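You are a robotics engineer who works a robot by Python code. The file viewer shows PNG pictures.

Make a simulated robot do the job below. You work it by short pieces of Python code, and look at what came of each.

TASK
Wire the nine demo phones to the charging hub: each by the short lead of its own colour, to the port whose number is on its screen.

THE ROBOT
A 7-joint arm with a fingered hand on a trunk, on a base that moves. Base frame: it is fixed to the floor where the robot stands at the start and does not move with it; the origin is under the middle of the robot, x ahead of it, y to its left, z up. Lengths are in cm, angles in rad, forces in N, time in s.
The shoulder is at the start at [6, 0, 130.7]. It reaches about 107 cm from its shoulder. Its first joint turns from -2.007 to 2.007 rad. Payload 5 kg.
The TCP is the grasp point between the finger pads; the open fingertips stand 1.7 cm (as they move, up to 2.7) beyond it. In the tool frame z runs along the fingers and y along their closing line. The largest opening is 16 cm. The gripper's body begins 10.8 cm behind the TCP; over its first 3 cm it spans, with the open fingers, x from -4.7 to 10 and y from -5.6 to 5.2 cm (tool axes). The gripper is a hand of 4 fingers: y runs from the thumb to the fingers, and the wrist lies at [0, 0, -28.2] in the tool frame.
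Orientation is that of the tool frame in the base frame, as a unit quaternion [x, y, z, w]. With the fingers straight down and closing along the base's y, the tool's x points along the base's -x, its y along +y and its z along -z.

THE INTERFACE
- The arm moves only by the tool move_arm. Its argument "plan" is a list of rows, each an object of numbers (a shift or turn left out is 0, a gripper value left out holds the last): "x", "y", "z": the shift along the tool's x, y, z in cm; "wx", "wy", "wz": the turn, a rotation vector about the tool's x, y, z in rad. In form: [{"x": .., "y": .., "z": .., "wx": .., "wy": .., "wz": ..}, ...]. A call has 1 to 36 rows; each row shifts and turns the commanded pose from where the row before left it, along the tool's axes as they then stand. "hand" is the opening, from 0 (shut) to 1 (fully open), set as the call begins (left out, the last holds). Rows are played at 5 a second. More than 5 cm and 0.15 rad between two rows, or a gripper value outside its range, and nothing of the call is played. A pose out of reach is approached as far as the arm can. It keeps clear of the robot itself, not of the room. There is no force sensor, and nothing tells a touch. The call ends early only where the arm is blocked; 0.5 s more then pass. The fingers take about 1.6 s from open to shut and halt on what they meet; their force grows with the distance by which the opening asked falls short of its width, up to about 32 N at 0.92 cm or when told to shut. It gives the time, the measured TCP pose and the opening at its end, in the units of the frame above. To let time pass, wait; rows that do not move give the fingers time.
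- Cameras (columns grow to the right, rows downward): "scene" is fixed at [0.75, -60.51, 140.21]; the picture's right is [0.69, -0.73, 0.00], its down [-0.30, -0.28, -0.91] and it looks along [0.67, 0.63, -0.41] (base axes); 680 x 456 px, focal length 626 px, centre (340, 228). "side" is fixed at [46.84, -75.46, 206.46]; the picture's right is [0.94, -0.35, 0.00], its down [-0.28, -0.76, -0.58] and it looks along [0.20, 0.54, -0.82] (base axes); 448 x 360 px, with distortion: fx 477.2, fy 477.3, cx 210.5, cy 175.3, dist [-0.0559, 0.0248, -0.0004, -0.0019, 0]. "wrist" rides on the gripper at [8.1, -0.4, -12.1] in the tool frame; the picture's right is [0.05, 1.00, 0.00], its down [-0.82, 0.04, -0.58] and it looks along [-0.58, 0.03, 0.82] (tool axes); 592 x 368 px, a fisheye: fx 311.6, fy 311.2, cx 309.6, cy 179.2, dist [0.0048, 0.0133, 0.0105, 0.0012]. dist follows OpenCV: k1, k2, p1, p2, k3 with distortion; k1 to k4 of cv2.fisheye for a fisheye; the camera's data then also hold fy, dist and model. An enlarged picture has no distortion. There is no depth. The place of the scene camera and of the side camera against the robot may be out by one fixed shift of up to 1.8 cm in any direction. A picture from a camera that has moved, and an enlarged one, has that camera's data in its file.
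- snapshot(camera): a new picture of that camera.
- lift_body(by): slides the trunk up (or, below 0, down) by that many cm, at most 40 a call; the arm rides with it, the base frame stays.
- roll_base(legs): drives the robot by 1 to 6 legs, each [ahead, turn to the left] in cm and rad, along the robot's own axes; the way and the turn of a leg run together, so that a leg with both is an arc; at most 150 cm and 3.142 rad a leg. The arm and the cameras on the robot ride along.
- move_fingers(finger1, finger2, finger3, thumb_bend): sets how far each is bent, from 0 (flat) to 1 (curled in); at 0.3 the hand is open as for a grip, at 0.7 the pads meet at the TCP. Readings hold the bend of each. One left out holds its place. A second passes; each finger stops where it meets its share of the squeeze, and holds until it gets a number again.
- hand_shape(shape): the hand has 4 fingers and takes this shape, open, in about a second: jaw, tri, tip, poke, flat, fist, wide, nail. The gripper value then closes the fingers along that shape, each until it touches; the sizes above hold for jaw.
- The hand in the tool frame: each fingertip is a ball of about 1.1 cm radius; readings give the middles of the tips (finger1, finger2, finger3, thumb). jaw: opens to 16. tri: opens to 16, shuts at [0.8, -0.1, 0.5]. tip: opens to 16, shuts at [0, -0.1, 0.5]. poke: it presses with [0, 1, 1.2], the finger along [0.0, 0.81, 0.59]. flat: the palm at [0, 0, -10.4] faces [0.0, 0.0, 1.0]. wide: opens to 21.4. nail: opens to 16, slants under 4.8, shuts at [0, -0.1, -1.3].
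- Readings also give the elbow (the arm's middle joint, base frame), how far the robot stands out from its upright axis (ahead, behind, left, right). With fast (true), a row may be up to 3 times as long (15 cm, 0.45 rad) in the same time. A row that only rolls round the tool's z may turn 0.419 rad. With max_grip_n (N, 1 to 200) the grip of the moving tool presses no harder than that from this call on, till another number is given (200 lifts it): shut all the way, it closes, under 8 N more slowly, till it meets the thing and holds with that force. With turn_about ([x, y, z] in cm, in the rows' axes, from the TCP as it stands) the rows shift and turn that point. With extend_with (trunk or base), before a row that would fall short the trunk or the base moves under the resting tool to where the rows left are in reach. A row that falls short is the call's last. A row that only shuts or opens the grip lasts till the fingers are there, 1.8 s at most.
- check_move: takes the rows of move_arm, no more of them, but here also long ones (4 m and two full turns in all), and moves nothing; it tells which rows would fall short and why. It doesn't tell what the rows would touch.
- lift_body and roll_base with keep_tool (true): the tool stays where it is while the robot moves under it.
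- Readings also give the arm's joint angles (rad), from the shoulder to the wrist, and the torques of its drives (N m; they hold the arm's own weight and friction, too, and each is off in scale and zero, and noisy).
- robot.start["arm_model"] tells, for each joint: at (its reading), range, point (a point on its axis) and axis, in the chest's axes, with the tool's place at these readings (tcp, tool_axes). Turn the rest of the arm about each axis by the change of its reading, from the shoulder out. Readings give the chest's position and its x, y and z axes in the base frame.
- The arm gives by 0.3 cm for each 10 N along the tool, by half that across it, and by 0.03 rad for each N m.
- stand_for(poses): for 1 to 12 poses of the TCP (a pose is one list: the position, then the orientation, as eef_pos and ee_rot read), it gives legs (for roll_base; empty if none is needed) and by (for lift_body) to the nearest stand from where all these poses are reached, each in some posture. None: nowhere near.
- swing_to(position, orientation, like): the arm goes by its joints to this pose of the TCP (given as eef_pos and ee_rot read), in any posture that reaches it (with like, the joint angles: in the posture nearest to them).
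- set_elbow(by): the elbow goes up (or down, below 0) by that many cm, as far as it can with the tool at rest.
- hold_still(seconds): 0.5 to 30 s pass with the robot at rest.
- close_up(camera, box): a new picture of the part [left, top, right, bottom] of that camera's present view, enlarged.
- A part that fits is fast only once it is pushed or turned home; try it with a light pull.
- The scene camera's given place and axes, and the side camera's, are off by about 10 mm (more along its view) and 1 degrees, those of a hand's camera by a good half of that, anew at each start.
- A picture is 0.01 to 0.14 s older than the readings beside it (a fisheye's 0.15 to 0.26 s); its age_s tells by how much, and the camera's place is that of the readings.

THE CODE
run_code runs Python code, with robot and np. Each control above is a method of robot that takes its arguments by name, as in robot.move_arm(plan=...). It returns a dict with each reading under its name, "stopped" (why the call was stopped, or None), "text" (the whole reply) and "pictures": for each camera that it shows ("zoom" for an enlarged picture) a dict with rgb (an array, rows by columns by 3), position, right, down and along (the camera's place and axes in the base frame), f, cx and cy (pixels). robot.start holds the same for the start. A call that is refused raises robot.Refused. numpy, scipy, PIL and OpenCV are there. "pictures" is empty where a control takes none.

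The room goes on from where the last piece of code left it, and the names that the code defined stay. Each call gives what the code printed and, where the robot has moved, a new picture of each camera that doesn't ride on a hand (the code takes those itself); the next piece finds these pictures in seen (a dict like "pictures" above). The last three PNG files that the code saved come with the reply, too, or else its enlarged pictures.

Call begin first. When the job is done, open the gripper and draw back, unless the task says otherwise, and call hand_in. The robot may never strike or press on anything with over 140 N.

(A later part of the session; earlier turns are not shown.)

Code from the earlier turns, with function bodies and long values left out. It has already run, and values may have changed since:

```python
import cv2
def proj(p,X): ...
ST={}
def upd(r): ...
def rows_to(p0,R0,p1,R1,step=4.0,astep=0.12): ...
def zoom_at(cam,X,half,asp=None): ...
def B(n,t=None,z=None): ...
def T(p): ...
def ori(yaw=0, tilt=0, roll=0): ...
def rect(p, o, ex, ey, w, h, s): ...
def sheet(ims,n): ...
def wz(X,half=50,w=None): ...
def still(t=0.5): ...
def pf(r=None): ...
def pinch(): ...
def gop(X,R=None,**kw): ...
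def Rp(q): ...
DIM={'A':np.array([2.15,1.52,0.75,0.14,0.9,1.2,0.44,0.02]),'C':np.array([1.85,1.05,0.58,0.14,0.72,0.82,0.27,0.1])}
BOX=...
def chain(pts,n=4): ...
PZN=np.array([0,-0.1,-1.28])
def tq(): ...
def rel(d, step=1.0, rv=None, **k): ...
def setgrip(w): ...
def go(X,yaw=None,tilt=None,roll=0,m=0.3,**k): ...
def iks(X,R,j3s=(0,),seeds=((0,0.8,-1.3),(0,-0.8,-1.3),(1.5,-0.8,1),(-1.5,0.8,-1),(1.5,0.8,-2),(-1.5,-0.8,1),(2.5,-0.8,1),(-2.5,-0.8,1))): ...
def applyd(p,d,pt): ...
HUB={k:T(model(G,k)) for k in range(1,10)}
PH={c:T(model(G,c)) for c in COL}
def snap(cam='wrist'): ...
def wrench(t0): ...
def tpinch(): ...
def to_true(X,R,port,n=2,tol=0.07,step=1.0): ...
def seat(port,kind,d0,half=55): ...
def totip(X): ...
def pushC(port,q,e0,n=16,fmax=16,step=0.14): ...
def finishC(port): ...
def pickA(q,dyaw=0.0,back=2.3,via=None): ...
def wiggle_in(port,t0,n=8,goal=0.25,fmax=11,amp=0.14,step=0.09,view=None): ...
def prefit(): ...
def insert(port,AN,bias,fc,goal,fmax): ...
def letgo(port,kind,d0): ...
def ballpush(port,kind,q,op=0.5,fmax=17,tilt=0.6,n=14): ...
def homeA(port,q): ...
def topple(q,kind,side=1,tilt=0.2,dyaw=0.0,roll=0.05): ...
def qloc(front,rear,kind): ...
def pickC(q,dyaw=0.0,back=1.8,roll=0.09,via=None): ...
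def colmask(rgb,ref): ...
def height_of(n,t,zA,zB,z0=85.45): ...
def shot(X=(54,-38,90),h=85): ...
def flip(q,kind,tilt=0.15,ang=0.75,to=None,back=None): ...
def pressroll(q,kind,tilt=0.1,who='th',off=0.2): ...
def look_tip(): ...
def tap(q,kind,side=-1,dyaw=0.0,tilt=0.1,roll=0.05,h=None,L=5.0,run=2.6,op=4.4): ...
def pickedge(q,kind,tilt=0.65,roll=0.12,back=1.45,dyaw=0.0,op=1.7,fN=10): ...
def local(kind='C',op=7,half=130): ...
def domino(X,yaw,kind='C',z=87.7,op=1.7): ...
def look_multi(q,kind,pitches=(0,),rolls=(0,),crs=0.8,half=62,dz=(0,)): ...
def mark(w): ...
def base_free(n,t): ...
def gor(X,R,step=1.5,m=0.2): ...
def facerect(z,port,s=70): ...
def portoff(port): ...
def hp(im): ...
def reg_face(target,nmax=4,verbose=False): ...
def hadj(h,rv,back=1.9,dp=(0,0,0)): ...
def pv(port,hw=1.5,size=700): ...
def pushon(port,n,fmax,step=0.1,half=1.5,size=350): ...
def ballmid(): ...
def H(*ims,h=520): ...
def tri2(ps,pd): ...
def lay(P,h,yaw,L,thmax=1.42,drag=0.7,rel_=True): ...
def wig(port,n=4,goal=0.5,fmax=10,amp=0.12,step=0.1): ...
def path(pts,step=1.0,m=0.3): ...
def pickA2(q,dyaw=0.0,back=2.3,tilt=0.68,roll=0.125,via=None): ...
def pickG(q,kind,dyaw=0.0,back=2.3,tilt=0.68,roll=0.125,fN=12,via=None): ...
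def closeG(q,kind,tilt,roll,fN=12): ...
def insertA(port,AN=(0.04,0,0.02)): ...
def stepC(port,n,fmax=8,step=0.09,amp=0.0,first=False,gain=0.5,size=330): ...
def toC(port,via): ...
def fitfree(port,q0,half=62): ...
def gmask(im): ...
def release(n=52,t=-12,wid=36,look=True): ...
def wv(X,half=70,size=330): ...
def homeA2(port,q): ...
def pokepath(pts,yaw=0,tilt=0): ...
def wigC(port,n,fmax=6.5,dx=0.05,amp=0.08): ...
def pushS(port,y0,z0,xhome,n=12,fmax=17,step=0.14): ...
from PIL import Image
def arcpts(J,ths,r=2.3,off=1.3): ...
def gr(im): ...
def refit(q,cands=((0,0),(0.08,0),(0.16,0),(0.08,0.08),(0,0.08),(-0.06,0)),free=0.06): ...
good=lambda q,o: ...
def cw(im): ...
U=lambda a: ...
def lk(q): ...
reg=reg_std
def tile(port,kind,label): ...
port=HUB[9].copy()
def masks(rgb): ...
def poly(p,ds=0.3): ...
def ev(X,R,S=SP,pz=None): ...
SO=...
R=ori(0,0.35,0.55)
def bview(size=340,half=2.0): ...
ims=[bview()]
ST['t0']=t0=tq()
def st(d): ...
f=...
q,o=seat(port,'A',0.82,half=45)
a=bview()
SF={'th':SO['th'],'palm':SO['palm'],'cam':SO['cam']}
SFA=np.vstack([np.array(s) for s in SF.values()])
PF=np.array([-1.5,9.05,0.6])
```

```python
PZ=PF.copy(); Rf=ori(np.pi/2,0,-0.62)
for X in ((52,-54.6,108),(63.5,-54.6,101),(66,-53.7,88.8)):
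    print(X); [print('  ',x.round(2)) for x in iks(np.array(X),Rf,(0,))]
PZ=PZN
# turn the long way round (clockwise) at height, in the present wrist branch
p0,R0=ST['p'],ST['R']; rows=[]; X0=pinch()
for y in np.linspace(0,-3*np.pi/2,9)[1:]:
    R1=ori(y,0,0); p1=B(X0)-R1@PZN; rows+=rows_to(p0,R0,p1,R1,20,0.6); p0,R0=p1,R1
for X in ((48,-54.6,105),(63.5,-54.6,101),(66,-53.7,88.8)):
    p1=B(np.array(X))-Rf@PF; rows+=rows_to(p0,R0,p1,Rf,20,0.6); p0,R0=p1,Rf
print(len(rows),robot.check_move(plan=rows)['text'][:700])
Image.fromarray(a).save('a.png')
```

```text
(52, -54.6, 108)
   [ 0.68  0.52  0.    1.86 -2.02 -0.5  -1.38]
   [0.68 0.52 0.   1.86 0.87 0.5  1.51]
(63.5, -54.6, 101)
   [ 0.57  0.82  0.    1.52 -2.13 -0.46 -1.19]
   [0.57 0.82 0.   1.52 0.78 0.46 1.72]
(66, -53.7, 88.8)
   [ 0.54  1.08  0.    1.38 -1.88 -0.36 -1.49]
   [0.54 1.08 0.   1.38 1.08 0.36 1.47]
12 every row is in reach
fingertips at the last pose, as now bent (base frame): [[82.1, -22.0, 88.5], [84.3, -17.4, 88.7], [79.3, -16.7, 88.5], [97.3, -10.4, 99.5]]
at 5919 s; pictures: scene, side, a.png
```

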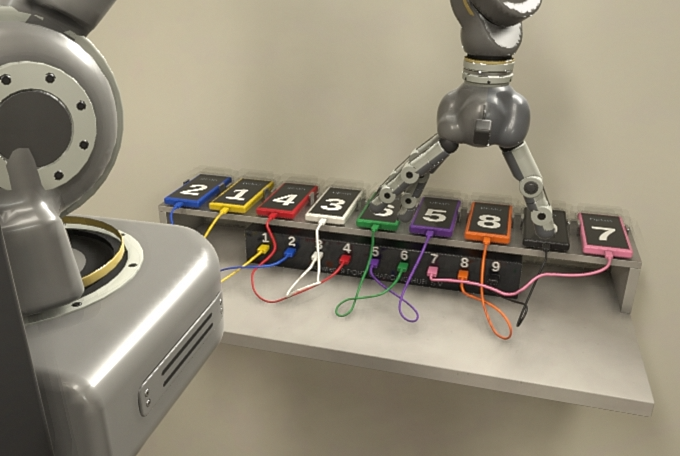

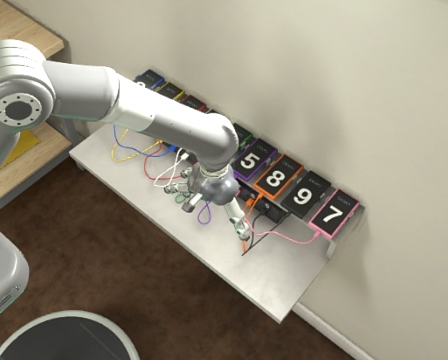

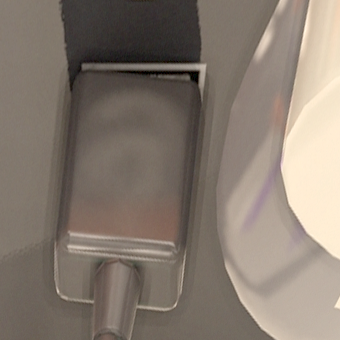

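```python
go([48,-50,108],-3*np.pi/2,0,0,step=2.5,astep=0.14); upd(robot.hand_shape(shape='jaw')); still(); setgrip(16); pf()
PZ=PF.copy(); gop([50,-54.6,105],Rf,step=2); gop([63.5,-54.6,100],Rf,step=1.5); still(); print(pinch(),ST['r']['joint angles'])
reg(port,verbose=True)
def fview(size=420,half=4.0,c=(-3,0),zz=0.37,d=None):
    z=wz(port+[c[0],c[1],0],70); z=z if d is None else applyd(z,d,ST['p']); im=rect(z,port+[c[0],c[1],zz],[0,-1,0],[-1,0,0],2*half,2*half,size/2/half).astype(float)
    im=np.ascontiguousarray((np.clip(im/np.percentile(im,99),0,1)**0.6*255).astype(np.uint8)); s=size/2/half
    u=int(round(size/2+c[1]*s)); v=int(round(size/2+c[0]*s)); cv2.line(im,(u,0),(u,v-4),(0,255,255),1); cv2.line(im,(0,v),(int(u-1.2*s),v),(0,255,255),1); cv2.line(im,(int(u+1.2*s),v),(size,v),(0,255,255),1); return im
Image.fromarray(H(snap()['rgb'],fview(),zoom_at('scene',B([64,-54,94]),80)['rgb'],h=440)).save('a.png')
```

```text
jaw 15.99 [0.3, 0.3, 0.3, 0.28] [[3.0, 9.07, 0.72], [-0.07, 9.01, 0.71], [-3.08, 9.11, 0.72], [0.02, -9.32, 0.37]]
[ 63.548 -54.443  99.95 ] [-0.005, 1.073, -0.904, 1.517, 1.412, 1.037, 1.288]
reg [] d [0. 0. 0.] [0. 0. 0.] rms 9
at 5932 s; pictures: scene, side, a.png
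```

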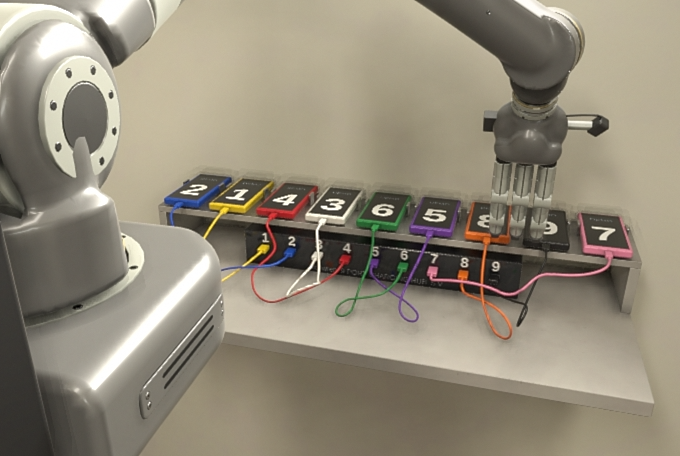

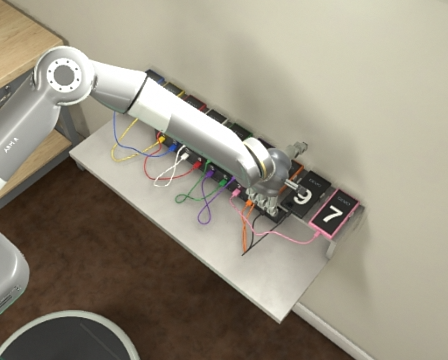

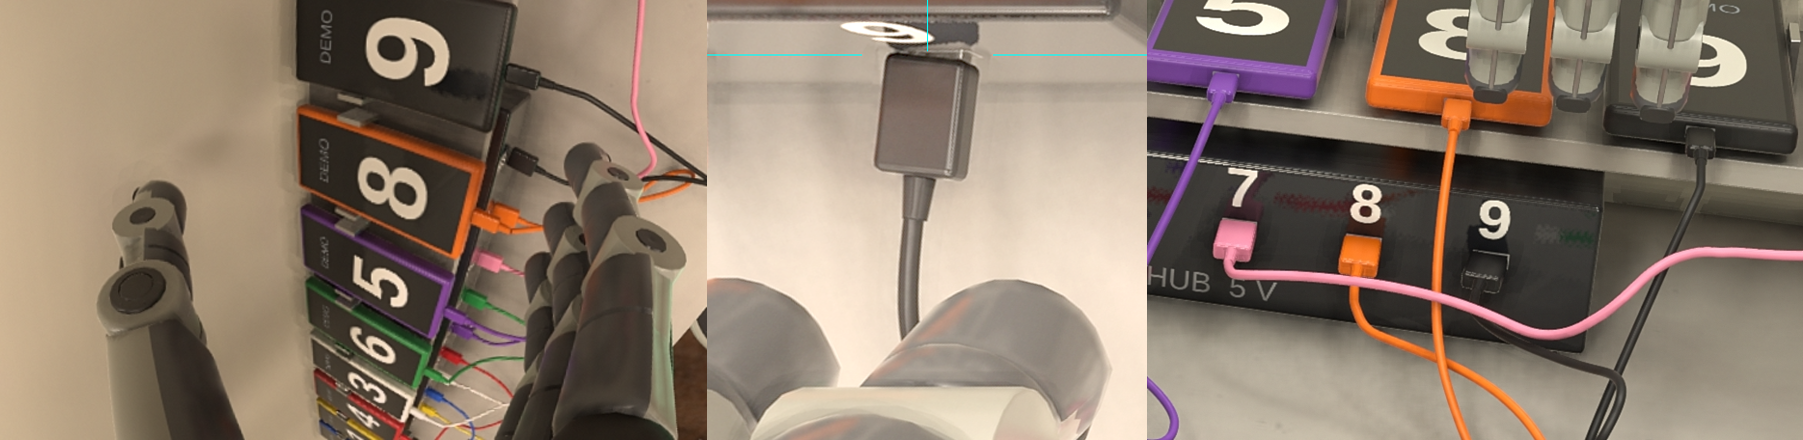

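```python
t0=tq(); gop([64.2,-54.6,95.5],Rf,step=0.8); still(); a=zoom_at('scene',B([64,-54,93]),70)['rgb']; print(wrench(t0).round(1))
gop([64.9,-54.6,91.2],Rf,step=0.8); gop([65.0,-53.45,90.8],Rf,step=0.4); still(); print(pinch(),wrench(t0).round(1))
Image.fromarray(H(a,zoom_at('scene',B([64,-54,92]),70)['rgb'],fview(),h=480)).save('a.png'); Image.fromarray(H(snap()['rgb'],h=480)).save('b.png')
```

```text
[ 1.4 -0.9 -1.2  0.1  0.1  0. ]
[ 64.999 -53.645  90.92 ] [ 2.9 -2.1 -2.3  0.4  0.4  0.1]
at 5938 s; pictures: scene, side, a.png, b.png
```

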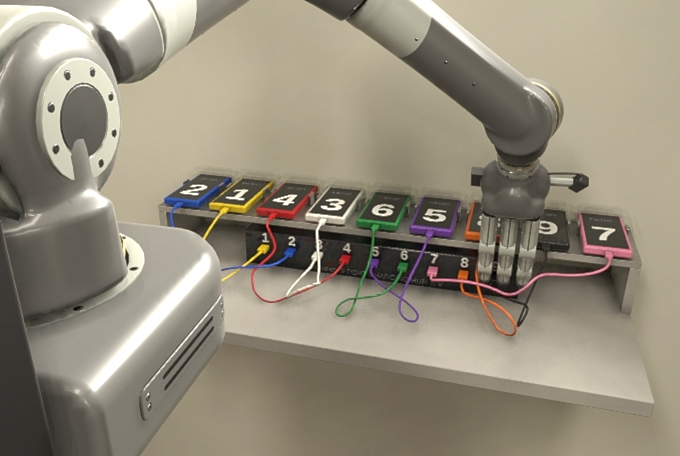

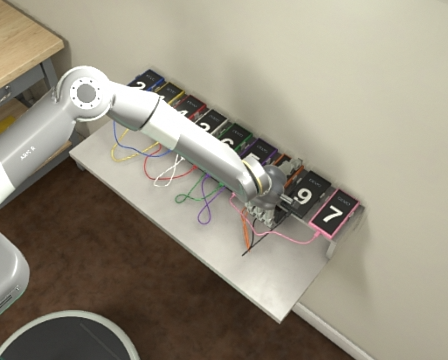

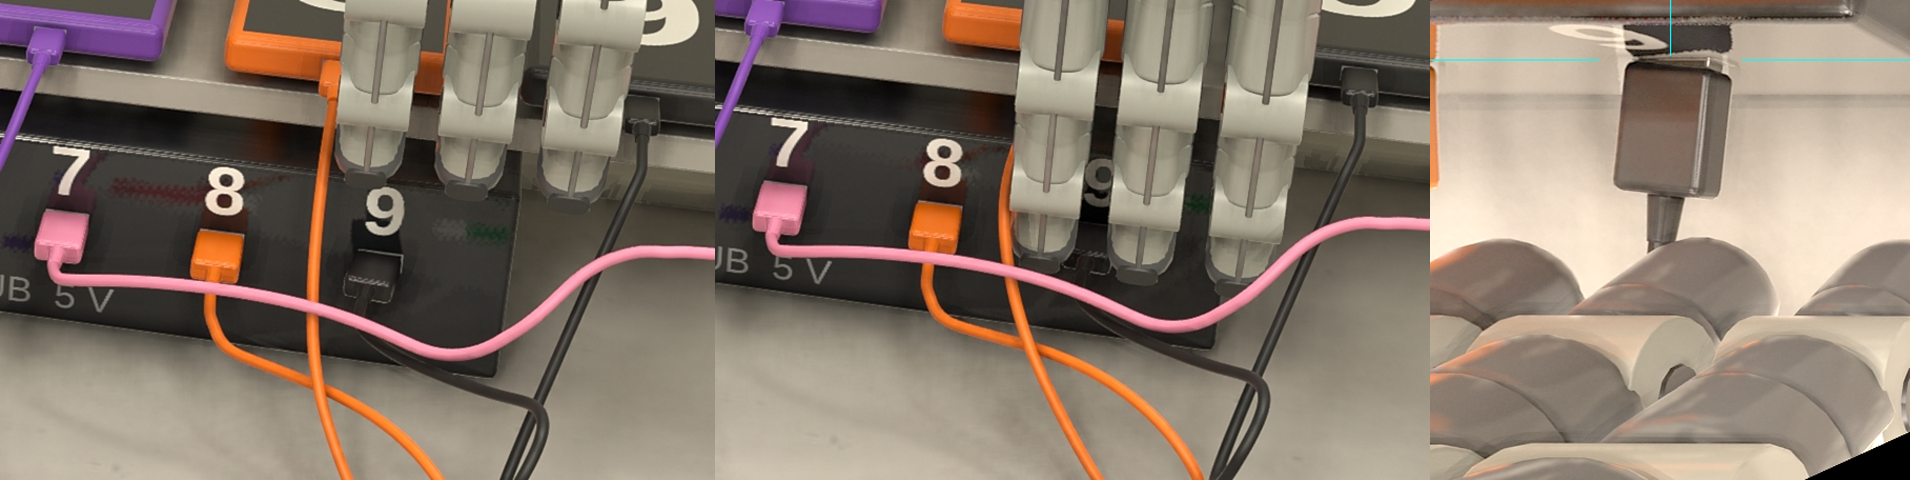

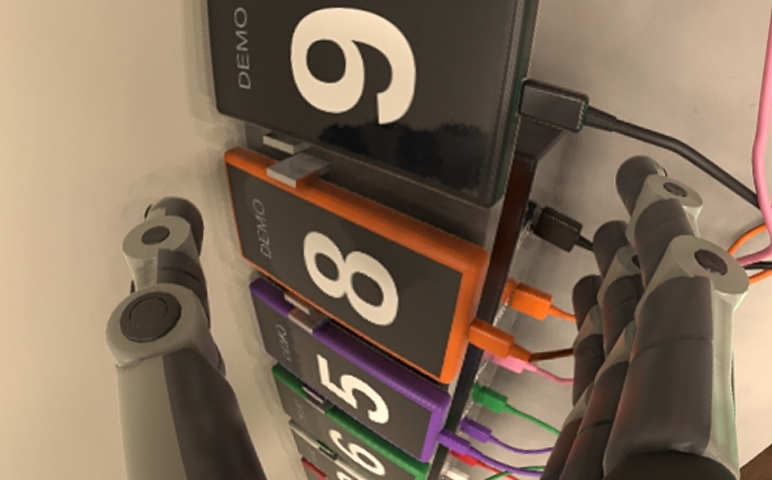

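```python
t0=tq(); rel(np.array([65.0,-53.55,88.8])-pinch(),0.3); still(); print((pinch()-port).round(2),wrench(t0).round(1)); ims=[fview(330,2.2,(-1.7,0))]; sc=zoom_at('scene',B([65,-54,90]),40)['rgb']
rel([0.1,0,0]); still(); ST['t0']=t0=tq(); f=np.zeros(6)
def fk_e():
    tp=np.array(ST['r']['fingertips']); return T(ST['p']+ST['R']@((tp[1]+tp[2])/2))-port
for i in range(16):
    e=fk_e(); dy=np.clip(-0.4*(e[1]-0.03),-.05,.05); dz=np.clip(-0.3*(e[2]+0.05),-.04,.04)
    rel([0.17,dy,dz]); still(); snap(); f=wrench(t0); e=fk_e(); print(f[:3].round(1),e.round(2))
    if i%2==1: ims.append(fview(330,2.2,(-1.7,0)))
    if f[0]<-16 or abs(f[1])>8 or e[0]>-2.5: break
ims.append(fview(330,2.2,(-1.7,0)))
Image.fromarray(sheet(ims[:1]+ims[-7:],4)).save('a.png'); Image.fromarray(H(sc,zoom_at('scene',B([65,-54,90]),40)['rgb'],h=440)).save('b.png')
```

```text
[-4.35  0.07 -0.16] [ 1.5 -0.9 -1.2  0.3  0.3  0.1]
[ 0.5 -0.2 -0.1] [-3.92  0.04 -0.2 ]
[ 0.3 -0.2 -0.3] [-3.69 -0.07 -0.05]
[ 0.2  0.2 -0.4] [-3.56  0.02 -0.19]
[ 0.3 -0.4 -1.3] [-3.34  0.18 -0.02]
[ 0.2  0.7 -0.6] [-3.26  0.23 -0.19]
[-0.2  0.2 -0.3] [-3.08  0.03 -0.1 ]
[-0.4  0.1 -1.5] [-3.    0.07  0.01]
[-2.7  0.3 -0.2] [-3.    0.02 -0.04]
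[-1.3 -0.2 -1.6] [-2.6  -0.15 -0.01]
[-1.3 -1.1 -1.1] [-2.4   0.04  0.01]
at 5953 s; pictures: scene, side, a.png, b.png
```

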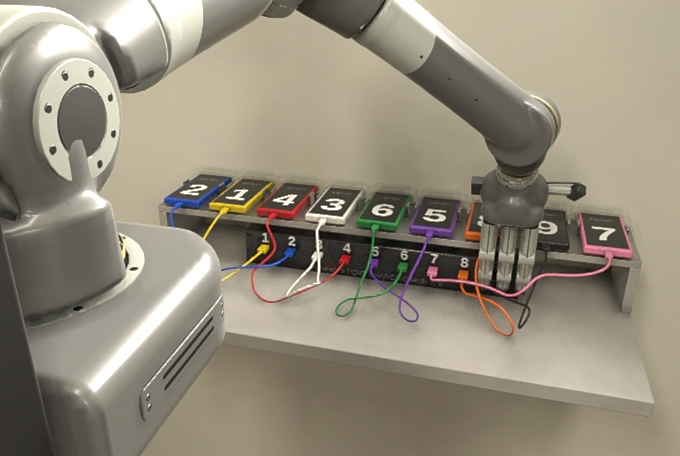

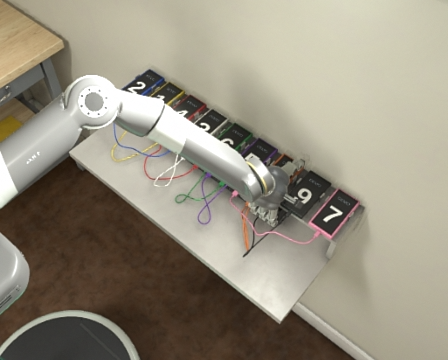

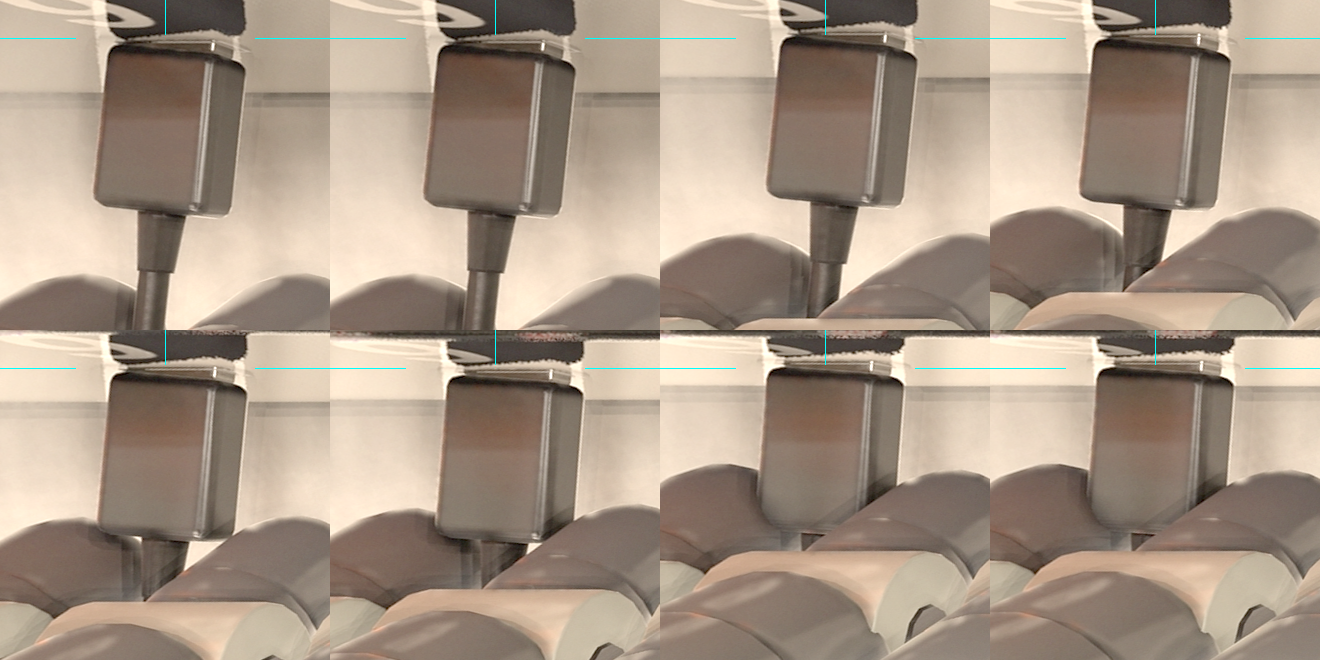

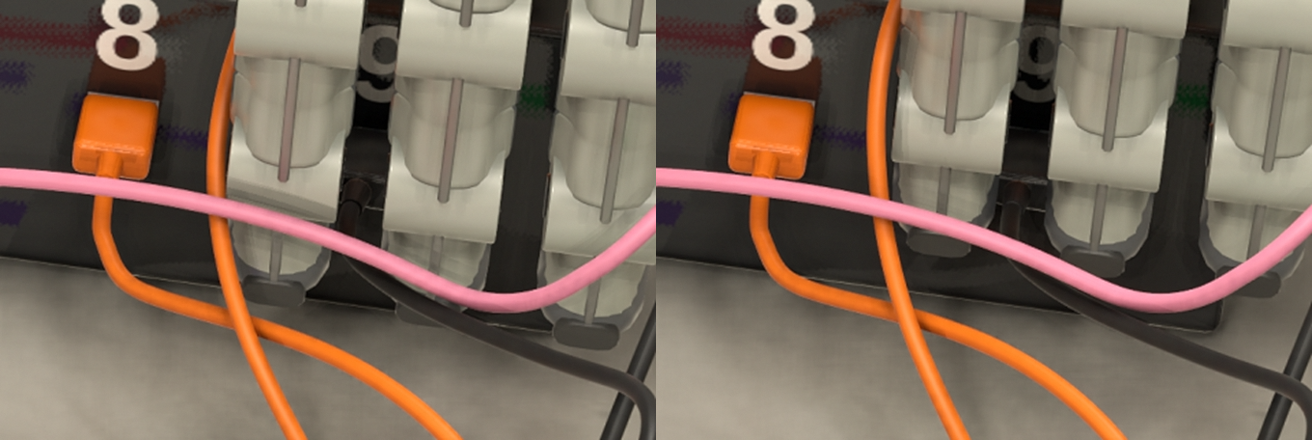

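```python
print(ST['r']['fingertips'],ST['r']['bend'],fk_e(),wrench(t0).round(1))
z=wz(port+[-1.8,0,0],38)
Image.fromarray(H(np.rot90(z['rgb'],-1),fview(560,2.2,(-1.7,0),zz=0.0),h=560)).save('a.png')
zs=zoom_at('scene',B([66.8,-53.7,88.9]),18)['rgb']; zs=(np.clip(zs/200.,0,1)**0.55*255).astype(np.uint8); Image.fromarray(H(zs,h=560)).save('b.png')
```

```text
[[3.0, 9.07, 0.72], [0.04, 9.02, 0.7], [-3.02, 9.02, 0.64], [0.02, -9.32, 0.37]] [0.3, 0.3, 0.3, 0.28] [-2.399  0.045  0.006] [-1.3 -1.1 -1.1  0.2  0.3 -0. ]
at 5953 s; pictures: a.png, b.png
```

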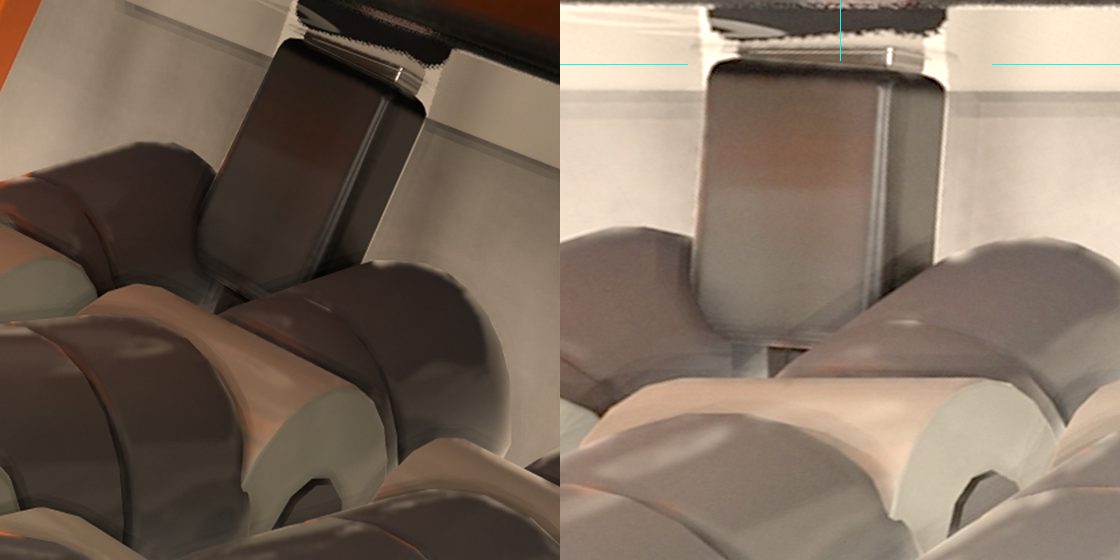

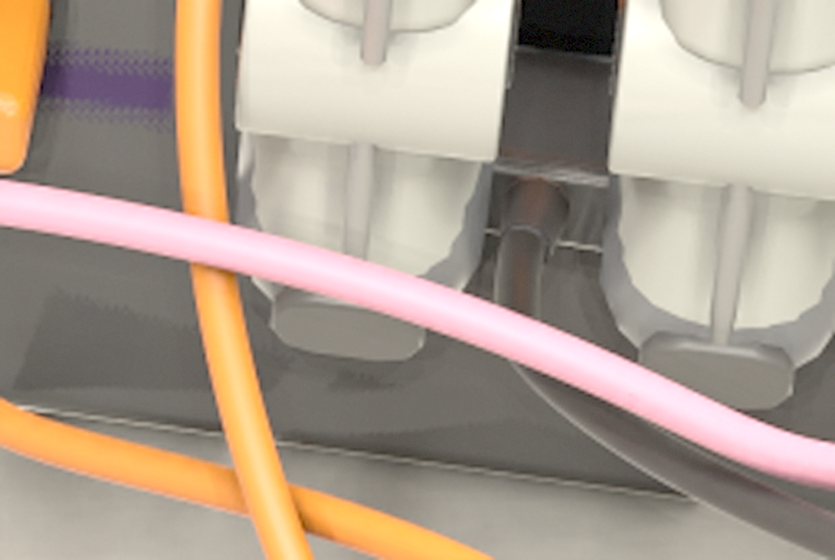

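```python
import time
print(fk_e(), wrench(t0))
fview(330,2.2,(-1.7,0))
```

```text
[-2.399  0.045  0.006] [-1.336 -1.081 -1.095  0.182  0.3   -0.033]
at 5953 s; pictures: 17472_zoom.png
```

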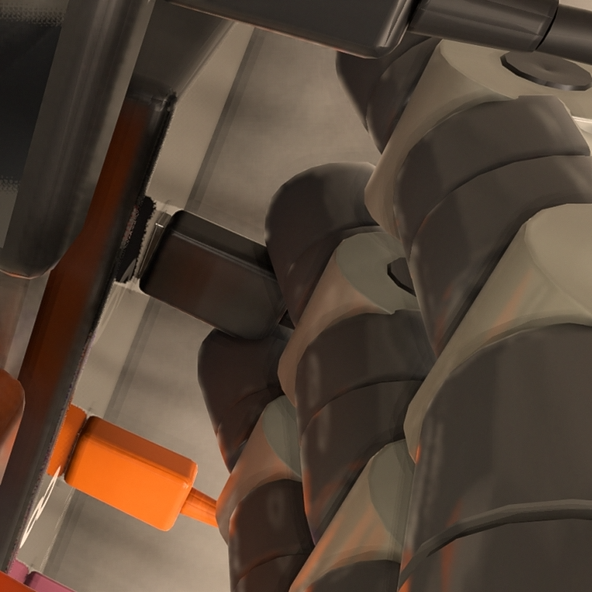

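```python
ims=[fview(330,2.2,(-1.7,0))]
for i in range(3):
    rel([0.12,0,0]); f=wrench(t0); print(np.round(fk_e(),2), np.round(f,1), np.round(np.array(ST['r']['fingertips']),2).tolist())
    ims.append(fview(330,2.2,(-1.7,0)))
    if f[0]<-14: break
import PIL.Image as _I
_I.fromarray(np.hstack(ims)).save('fk.png')
```

```text
[-2.48  0.1  -0.02] [-3.4 -0.2 -1.   0.  -0.3  0. ] [[3.0, 9.07, 0.72], [0.03, 8.98, 0.56], [-3.02, 9.02, 0.64], [0.02, -9.32, 0.37]]
[-2.41  0.26 -0.1 ] [-3.  -0.6 -0.9  0.  -0.2 -0.1] [[3.0, 9.07, 0.72], [-0.01, 9.14, 0.69], [-3.02, 9.02, 0.64], [0.02, -9.32, 0.37]]
[-2.27  0.07 -0.04] [-3.5  0.2 -1.1 -0.  -0.3 -0. ] [[3.0, 9.07, 0.72], [-0.01, 9.14, 0.69], [-3.02, 9.02, 0.64], [0.02, -9.32, 0.37]]
at 5954 s; pictures: scene, side, fk.png
```

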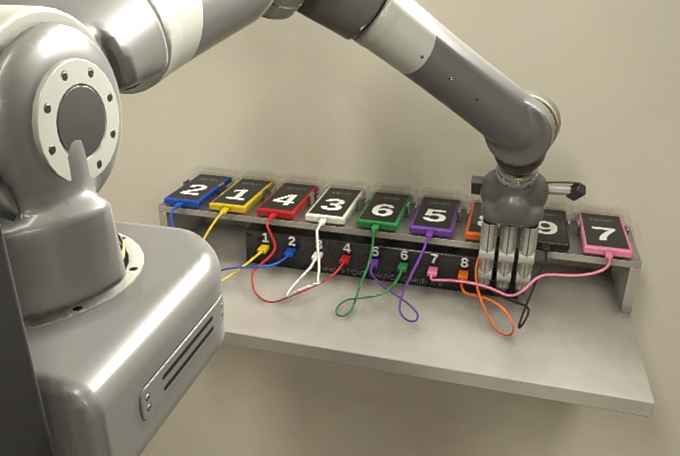

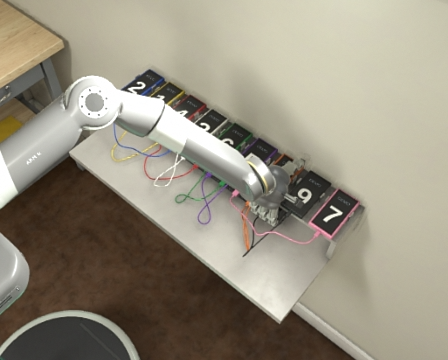

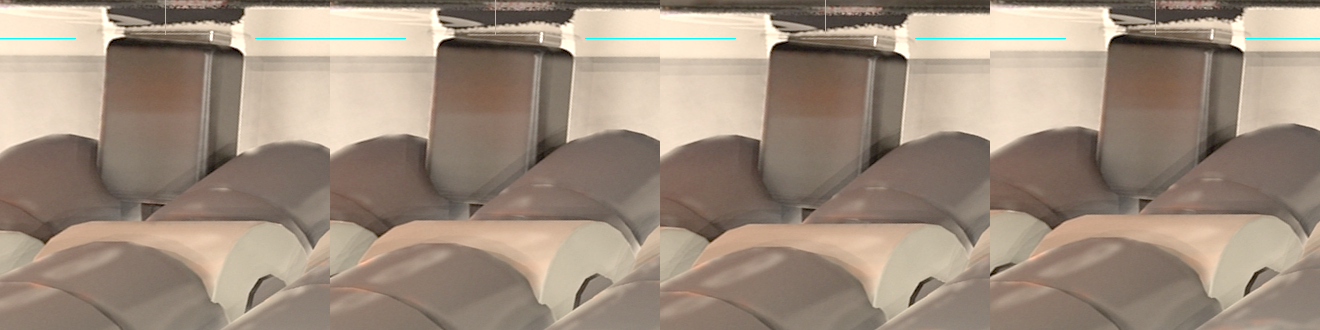

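```python
ims=[]
for i in range(4):
    rel([0.15,0,0]); f=wrench(t0); print(np.round(fk_e(),2), np.round(pinch()-port,2), np.round(f,1), np.round(np.array(ST['r']['fingertips']),2).tolist())
    ims.append(fview(330,2.2,(-1.7,0)))
    if f[0]<-14: break
_I.fromarray(np.hstack(ims)).save('fk.png')
```

```text
[-2.21  0.21 -0.04] [-2.22  0.19  0.03] [-3.1 -0.3 -1.7  0.1 -0.1  0. ] [[3.0, 9.07, 0.72], [-0.01, 9.14, 0.69], [-3.02, 9.02, 0.64], [0.02, -9.32, 0.37]]
[-2.06  0.13 -0.12] [-2.07  0.11 -0.05] [-3.5 -0.6 -0.9  0.1 -0.   0.1] [[3.0, 9.07, 0.72], [-0.01, 9.14, 0.69], [-3.02, 9.02, 0.64], [0.02, -9.32, 0.37]]
[-1.97  0.14 -0.06] [-1.98  0.12  0.01] [-4.4 -1.6 -0.9  0.3  0.2  0.1] [[3.0, 9.07, 0.72], [-0.01, 9.14, 0.69], [-3.02, 9.02, 0.64], [0.02, -9.32, 0.37]]
[-1.86  0.11 -0.19] [-1.87  0.1  -0.12] [-5.7 -1.3 -0.8  0.2 -0.1  0.1] [[3.0, 9.07, 0.72], [-0.01, 9.14, 0.69], [-3.02, 9.02, 0.64], [0.02, -9.32, 0.37]]
at 5957 s; pictures: scene, side, fk.png
```

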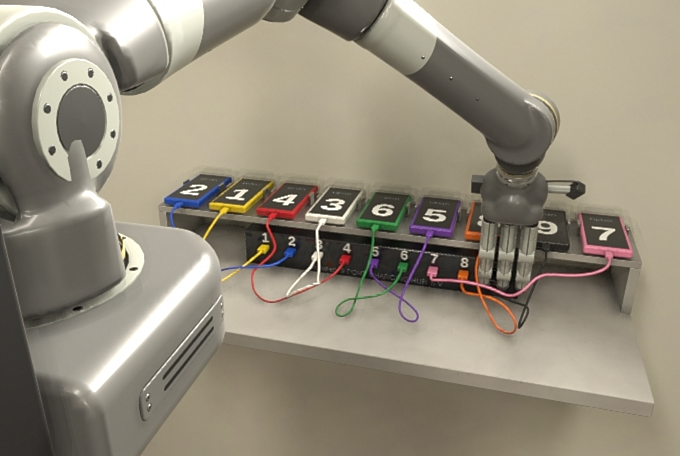

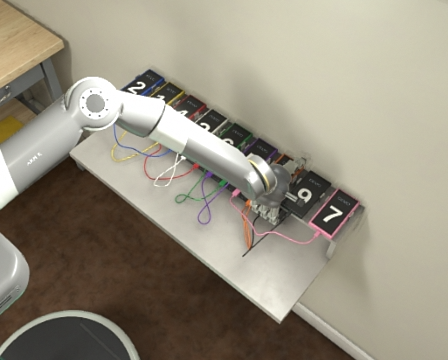

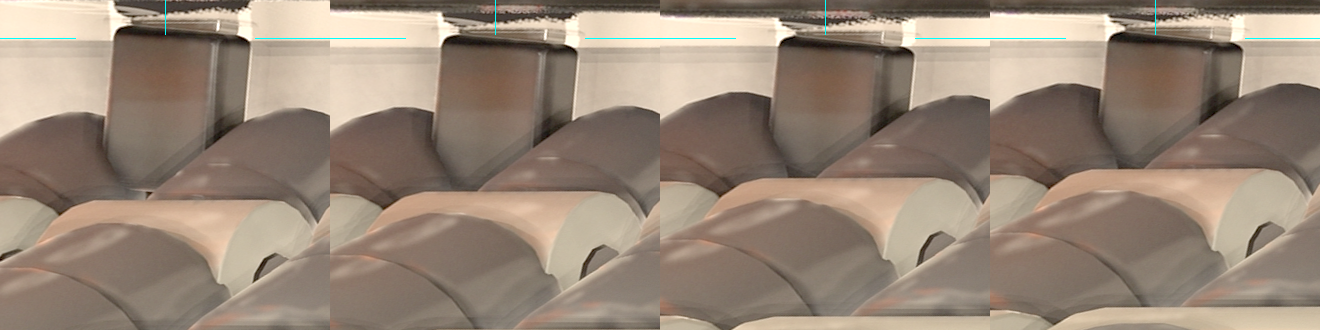

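```python
ims=[]
for i in range(4):
    rel([-0.2,0,0]); f=wrench(t0); print(np.round(fk_e(),2), np.round(f,1))
    ims.append(fview(330,2.2,(-1.7,0)))
    if f[0]>4: break
_I.fromarray(np.hstack(ims)).save('fk.png')
```

```text
[-1.86  0.18  0.12] [-2.2 -1.9 -2.1  0.4  0.5  0.1]
[-1.86  0.06 -0.11] [-1.4 -1.4 -1.4  0.4  0.5  0.1]
[-2.04  0.07  0.07] [-0.9 -1.4 -0.4  0.1 -0.2  0.1]
[-2.06  0.08  0.04] [ 3.1 -2.1 -1.7  0.2  0.3  0. ]
at 5959 s; pictures: scene, side, fk.png
```

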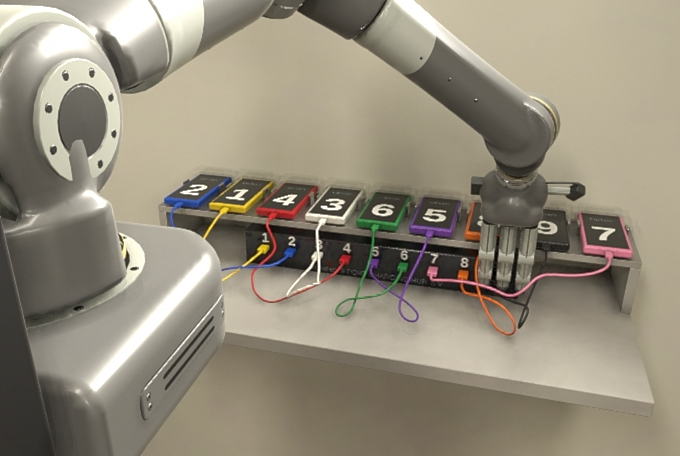

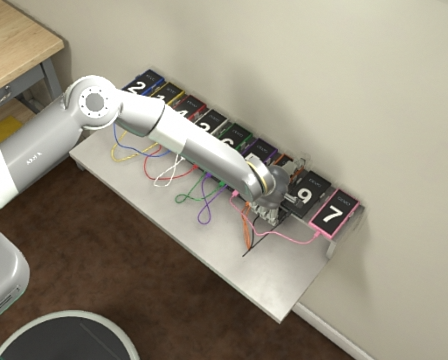

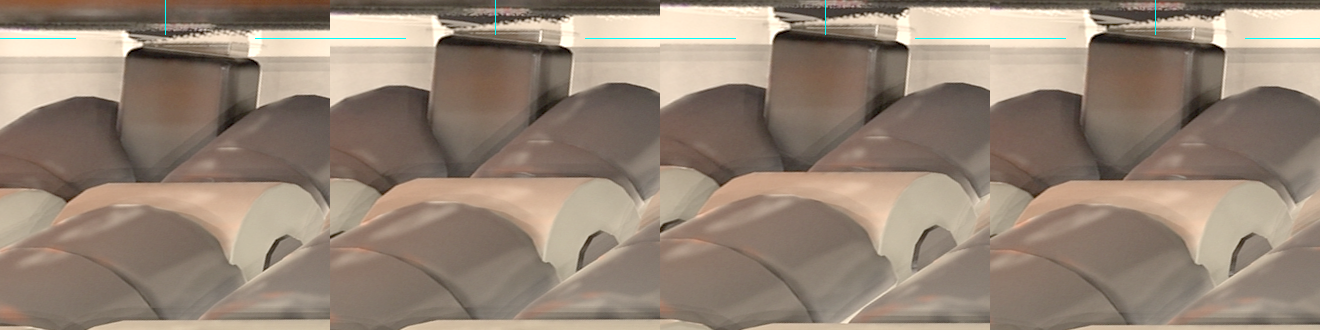

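```python
ims=[]
for i in range(4):
    rel([-0.15,0,0]); f=wrench(t0); print(np.round(fk_e(),2), np.round(f,1))
    ims.append(fview(330,2.2,(-1.7,0)))
    if f[0]>6: break
_I.fromarray(np.hstack(ims)).save('fk.png')
```

```text
[-2.06  0.12 -0.14] [ 4.2 -2.  -0.7  0.2  0.3  0. ]
[-2.16  0.23 -0.01] [ 4.8 -1.6 -1.1 -0.  -0.1 -0.1]
[-2.47  0.22 -0.12] [ 3.8 -0.9 -0.2 -0.1 -0.2 -0. ]
[-3.28  0.27 -0.12] [ 1.6 -0.9 -1.7  0.2  0.1  0.1]
at 5962 s; pictures: scene, side, fk.png
```

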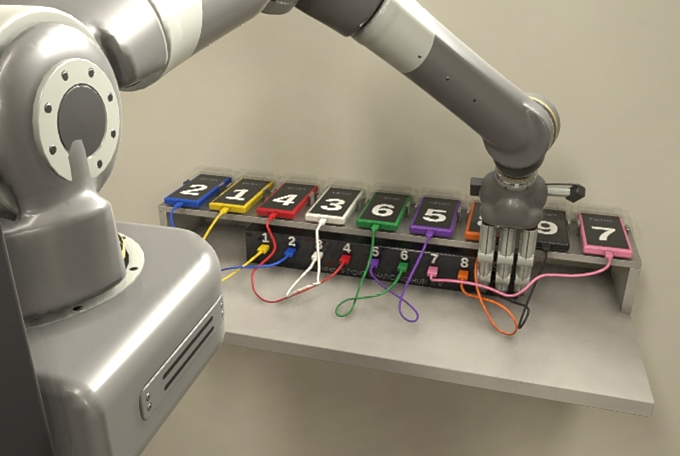

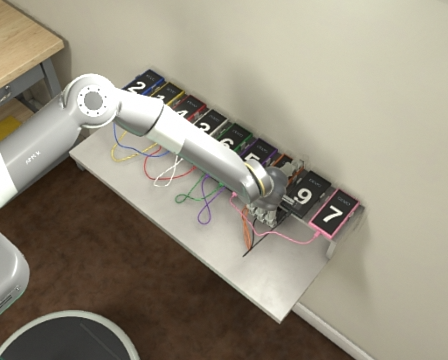

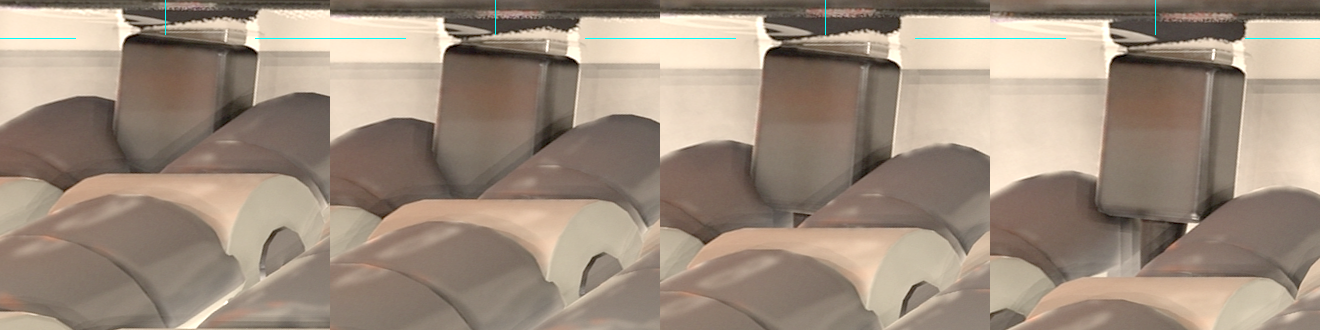

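```python
robot.hold_still(seconds=0.6)
z1=wz(HUB[9]+[-0.8,0,0],36)['rgb']; z2=wz(HUB[8]+[-0.8,0,0],36)['rgb']
def gam(im): 
    im=im.astype(float); return (np.clip(im/np.percentile(im,99),0,1)**0.6*255).astype(np.uint8)
_I.fromarray(np.hstack([gam(z1),gam(z2)])).save('cmp.png')
print(HUB[8],HUB[9],PH.keys())
```

```text
[ 69.224 -48.528  88.884] [ 69.224 -53.722  88.884] dict_keys(['blue', 'yellow', 'red', 'white', 'green', 'purple', 'orange', 'black', 'pink'])
at 5963 s; pictures: scene, side, cmp.png
```

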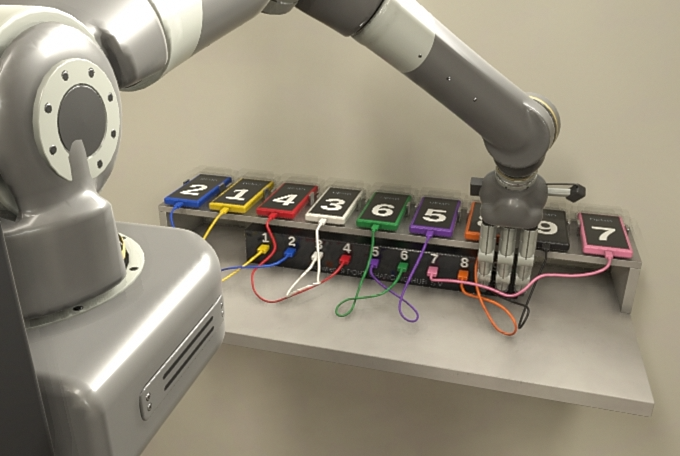

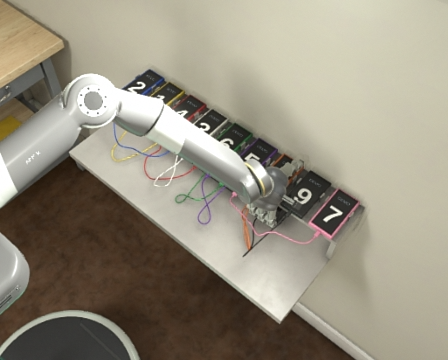

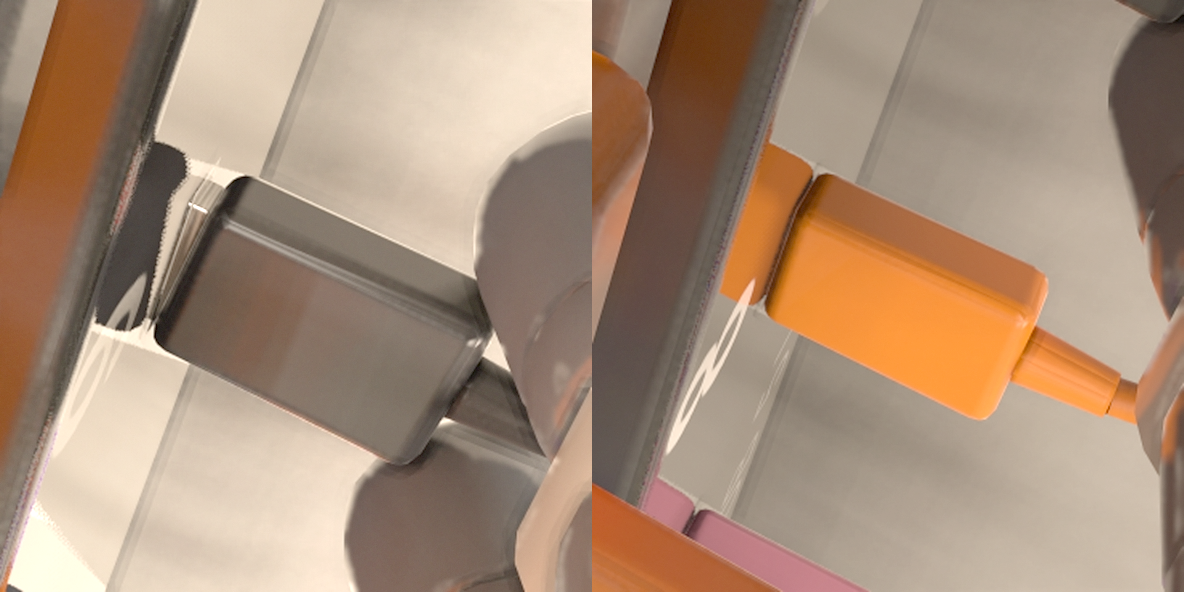

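```python
ims=[]
rel([-0.25,0,0]); print(np.round(fk_e(),2), np.round(wrench(t0),1)); ims.append(fview(330,2.2,(-2.2,0)))
for i in range(3):
    rel([0,0.2,0.03]); f=wrench(t0); print(np.round(fk_e(),2), np.round(f,1))
    ims.append(fview(330,2.2,(-2.2,0)))
_I.fromarray(np.hstack(ims)).save('fk.png'); print(DIM)
```

```text
[-3.1   0.25  0.02] [-1.7  1.7  0.1 -0.6 -0.4 -0.2]
[-3.23  0.35  0.05] [ 1.4 -2.1 -1.1  0.4  0.3  0. ]
[-3.19  0.66 -0.  ] [-0.4 -1.2 -0.2 -0.2  0.1 -0. ]
[-3.18  0.66 -0.03] [-1.1 -2.6 -0.3  0.1 -0.1 -0. ]
{'A': array([2.15, 1.52, 0.75, 0.14, 0.9 , 1.2 , 0.44, 0.02]), 'C': array([1.85, 1.05, 0.58, 0.14, 0.72, 0.82, 0.27, 0.1 ])}
at 5966 s; pictures: scene, side, fk.png
```

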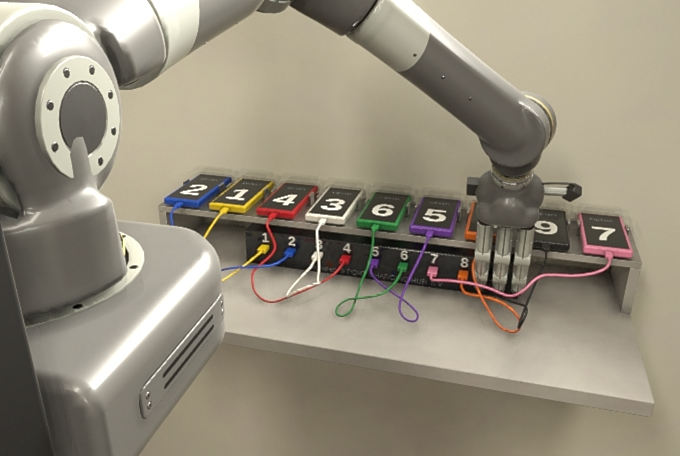

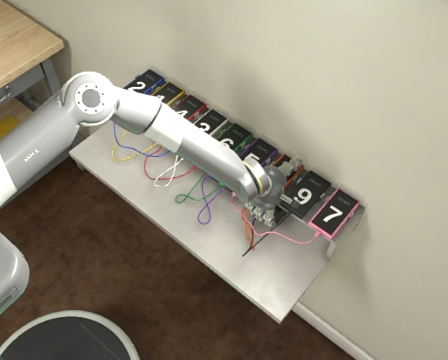

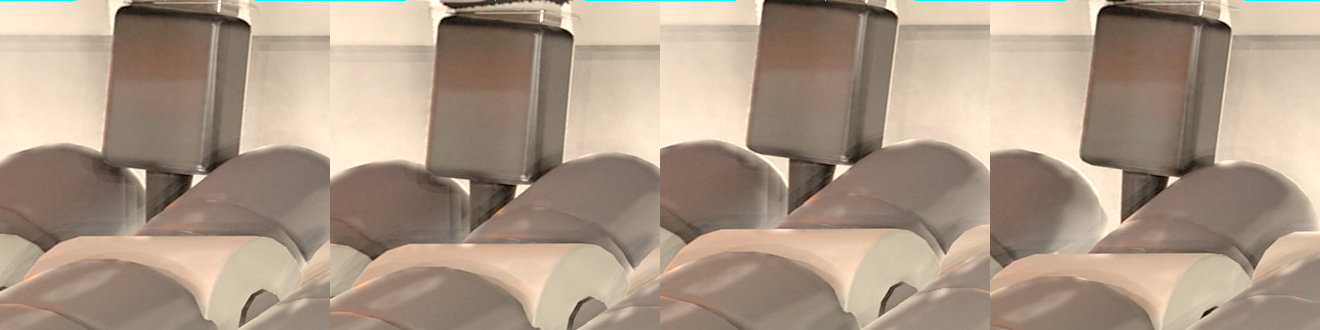

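```python
ims=[]
for i in range(6):
    rel([0.17,-0.02,0.0]); f=wrench(t0); print(np.round(fk_e(),2), np.round(f,1))
    ims.append(fview(300,2.0,(-1.5,0)))
    if f[0]<-13: break
while len(ims)<6: ims.append(ims[-1]*0)
_I.fromarray(np.vstack([np.hstack(ims[:3]),np.hstack(ims[3:])])).save('fk.png')
```

```text
[-2.97  0.77  0.05] [-1.6  0.4  0.5 -0.2 -0.  -0.1]
[-2.81  0.56 -0.14] [-0.4 -1.2 -0.5  0.2  0.3 -0. ]
[-2.7   0.58  0.03] [-0.1 -2.9 -0.8  0.3  0.4  0.1]
[-2.66  0.61 -0.06] [-1.3 -2.  -2.4  0.3 -0.2  0.1]
[-2.27  0.65  0.1 ] [-0.8 -1.6 -2.2  0.4  0.2  0.2]
[-2.21  0.45  0.08] [-2.5 -0.7 -1.2 -0.  -0.1 -0. ]
at 5970 s; pictures: scene, side, fk.png
```

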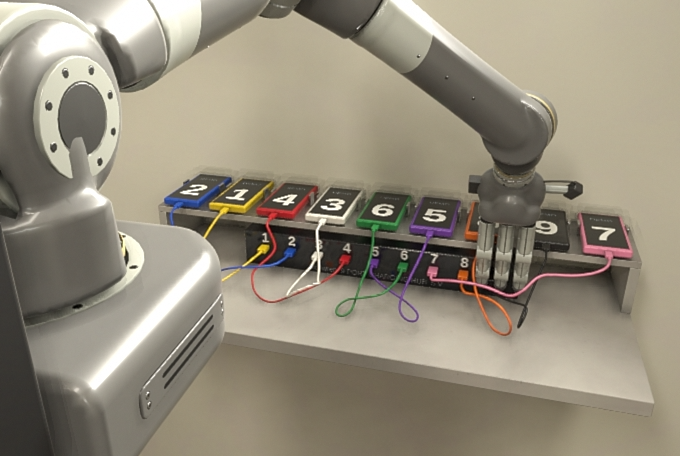

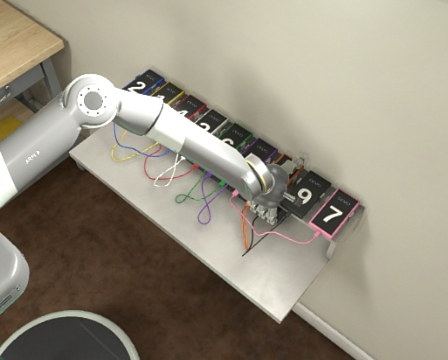

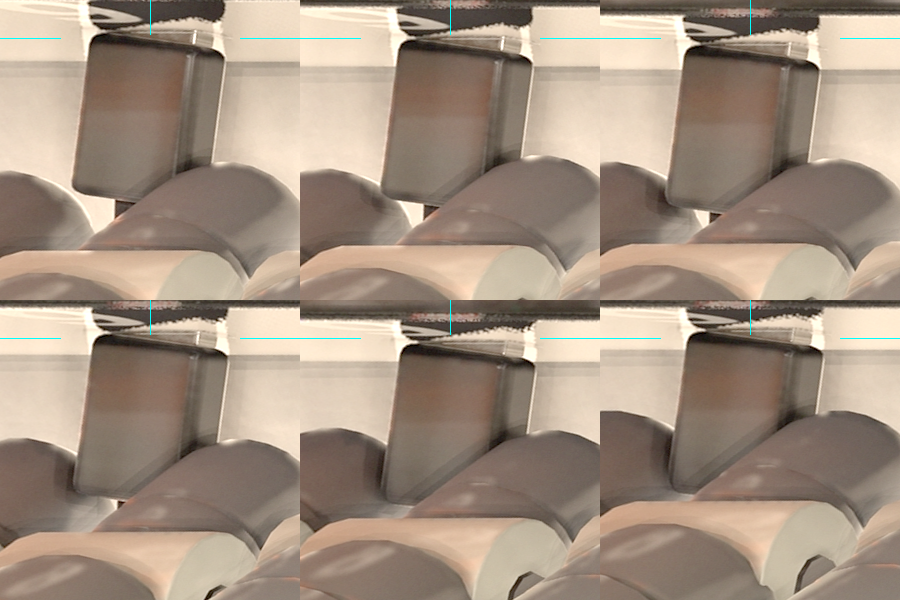

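```python
robot.hold_still(seconds=0.5)
z=wz(HUB[9]+[-1.6,0,0],50); im=np.ascontiguousarray(gam(z['rgb']))
tp=np.array(ST['r']['fingertips'])
for k in (1,2):
    c=ST['p']+ST['R']@tp[k]; uv=proj(z,c)[0]; dist=np.linalg.norm(c-np.array(z['position'])); cv2.circle(im,(int(uv[0]),int(uv[1])),int(z['f']*1.1/dist),(0,255,255),1); print(T(c)-port, dist)
print(T(np.array(z['position']))-port)
s=zoom_at('scene',B(HUB[9]+[-2,0,0]),36)['rgb']
s=cv2.resize(s,(int(s.shape[1]*im.shape[0]/s.shape[0]),im.shape[0]))
_I.fromarray(np.hstack([im,gam(s)])).save('cmp.png'); print(np.round(wrench(t0),1), fk_e())
```

```text
[-1.994 -1.079  0.245] 17.914120831132646
[-1.955  1.941  0.225] 19.579753597240416
[-1.031 -9.817 15.854]
[-2.5 -0.7 -1.2 -0.  -0.1 -0. ] [-1.975  0.431  0.235]
at 5970 s; pictures: scene, side, cmp.png
```

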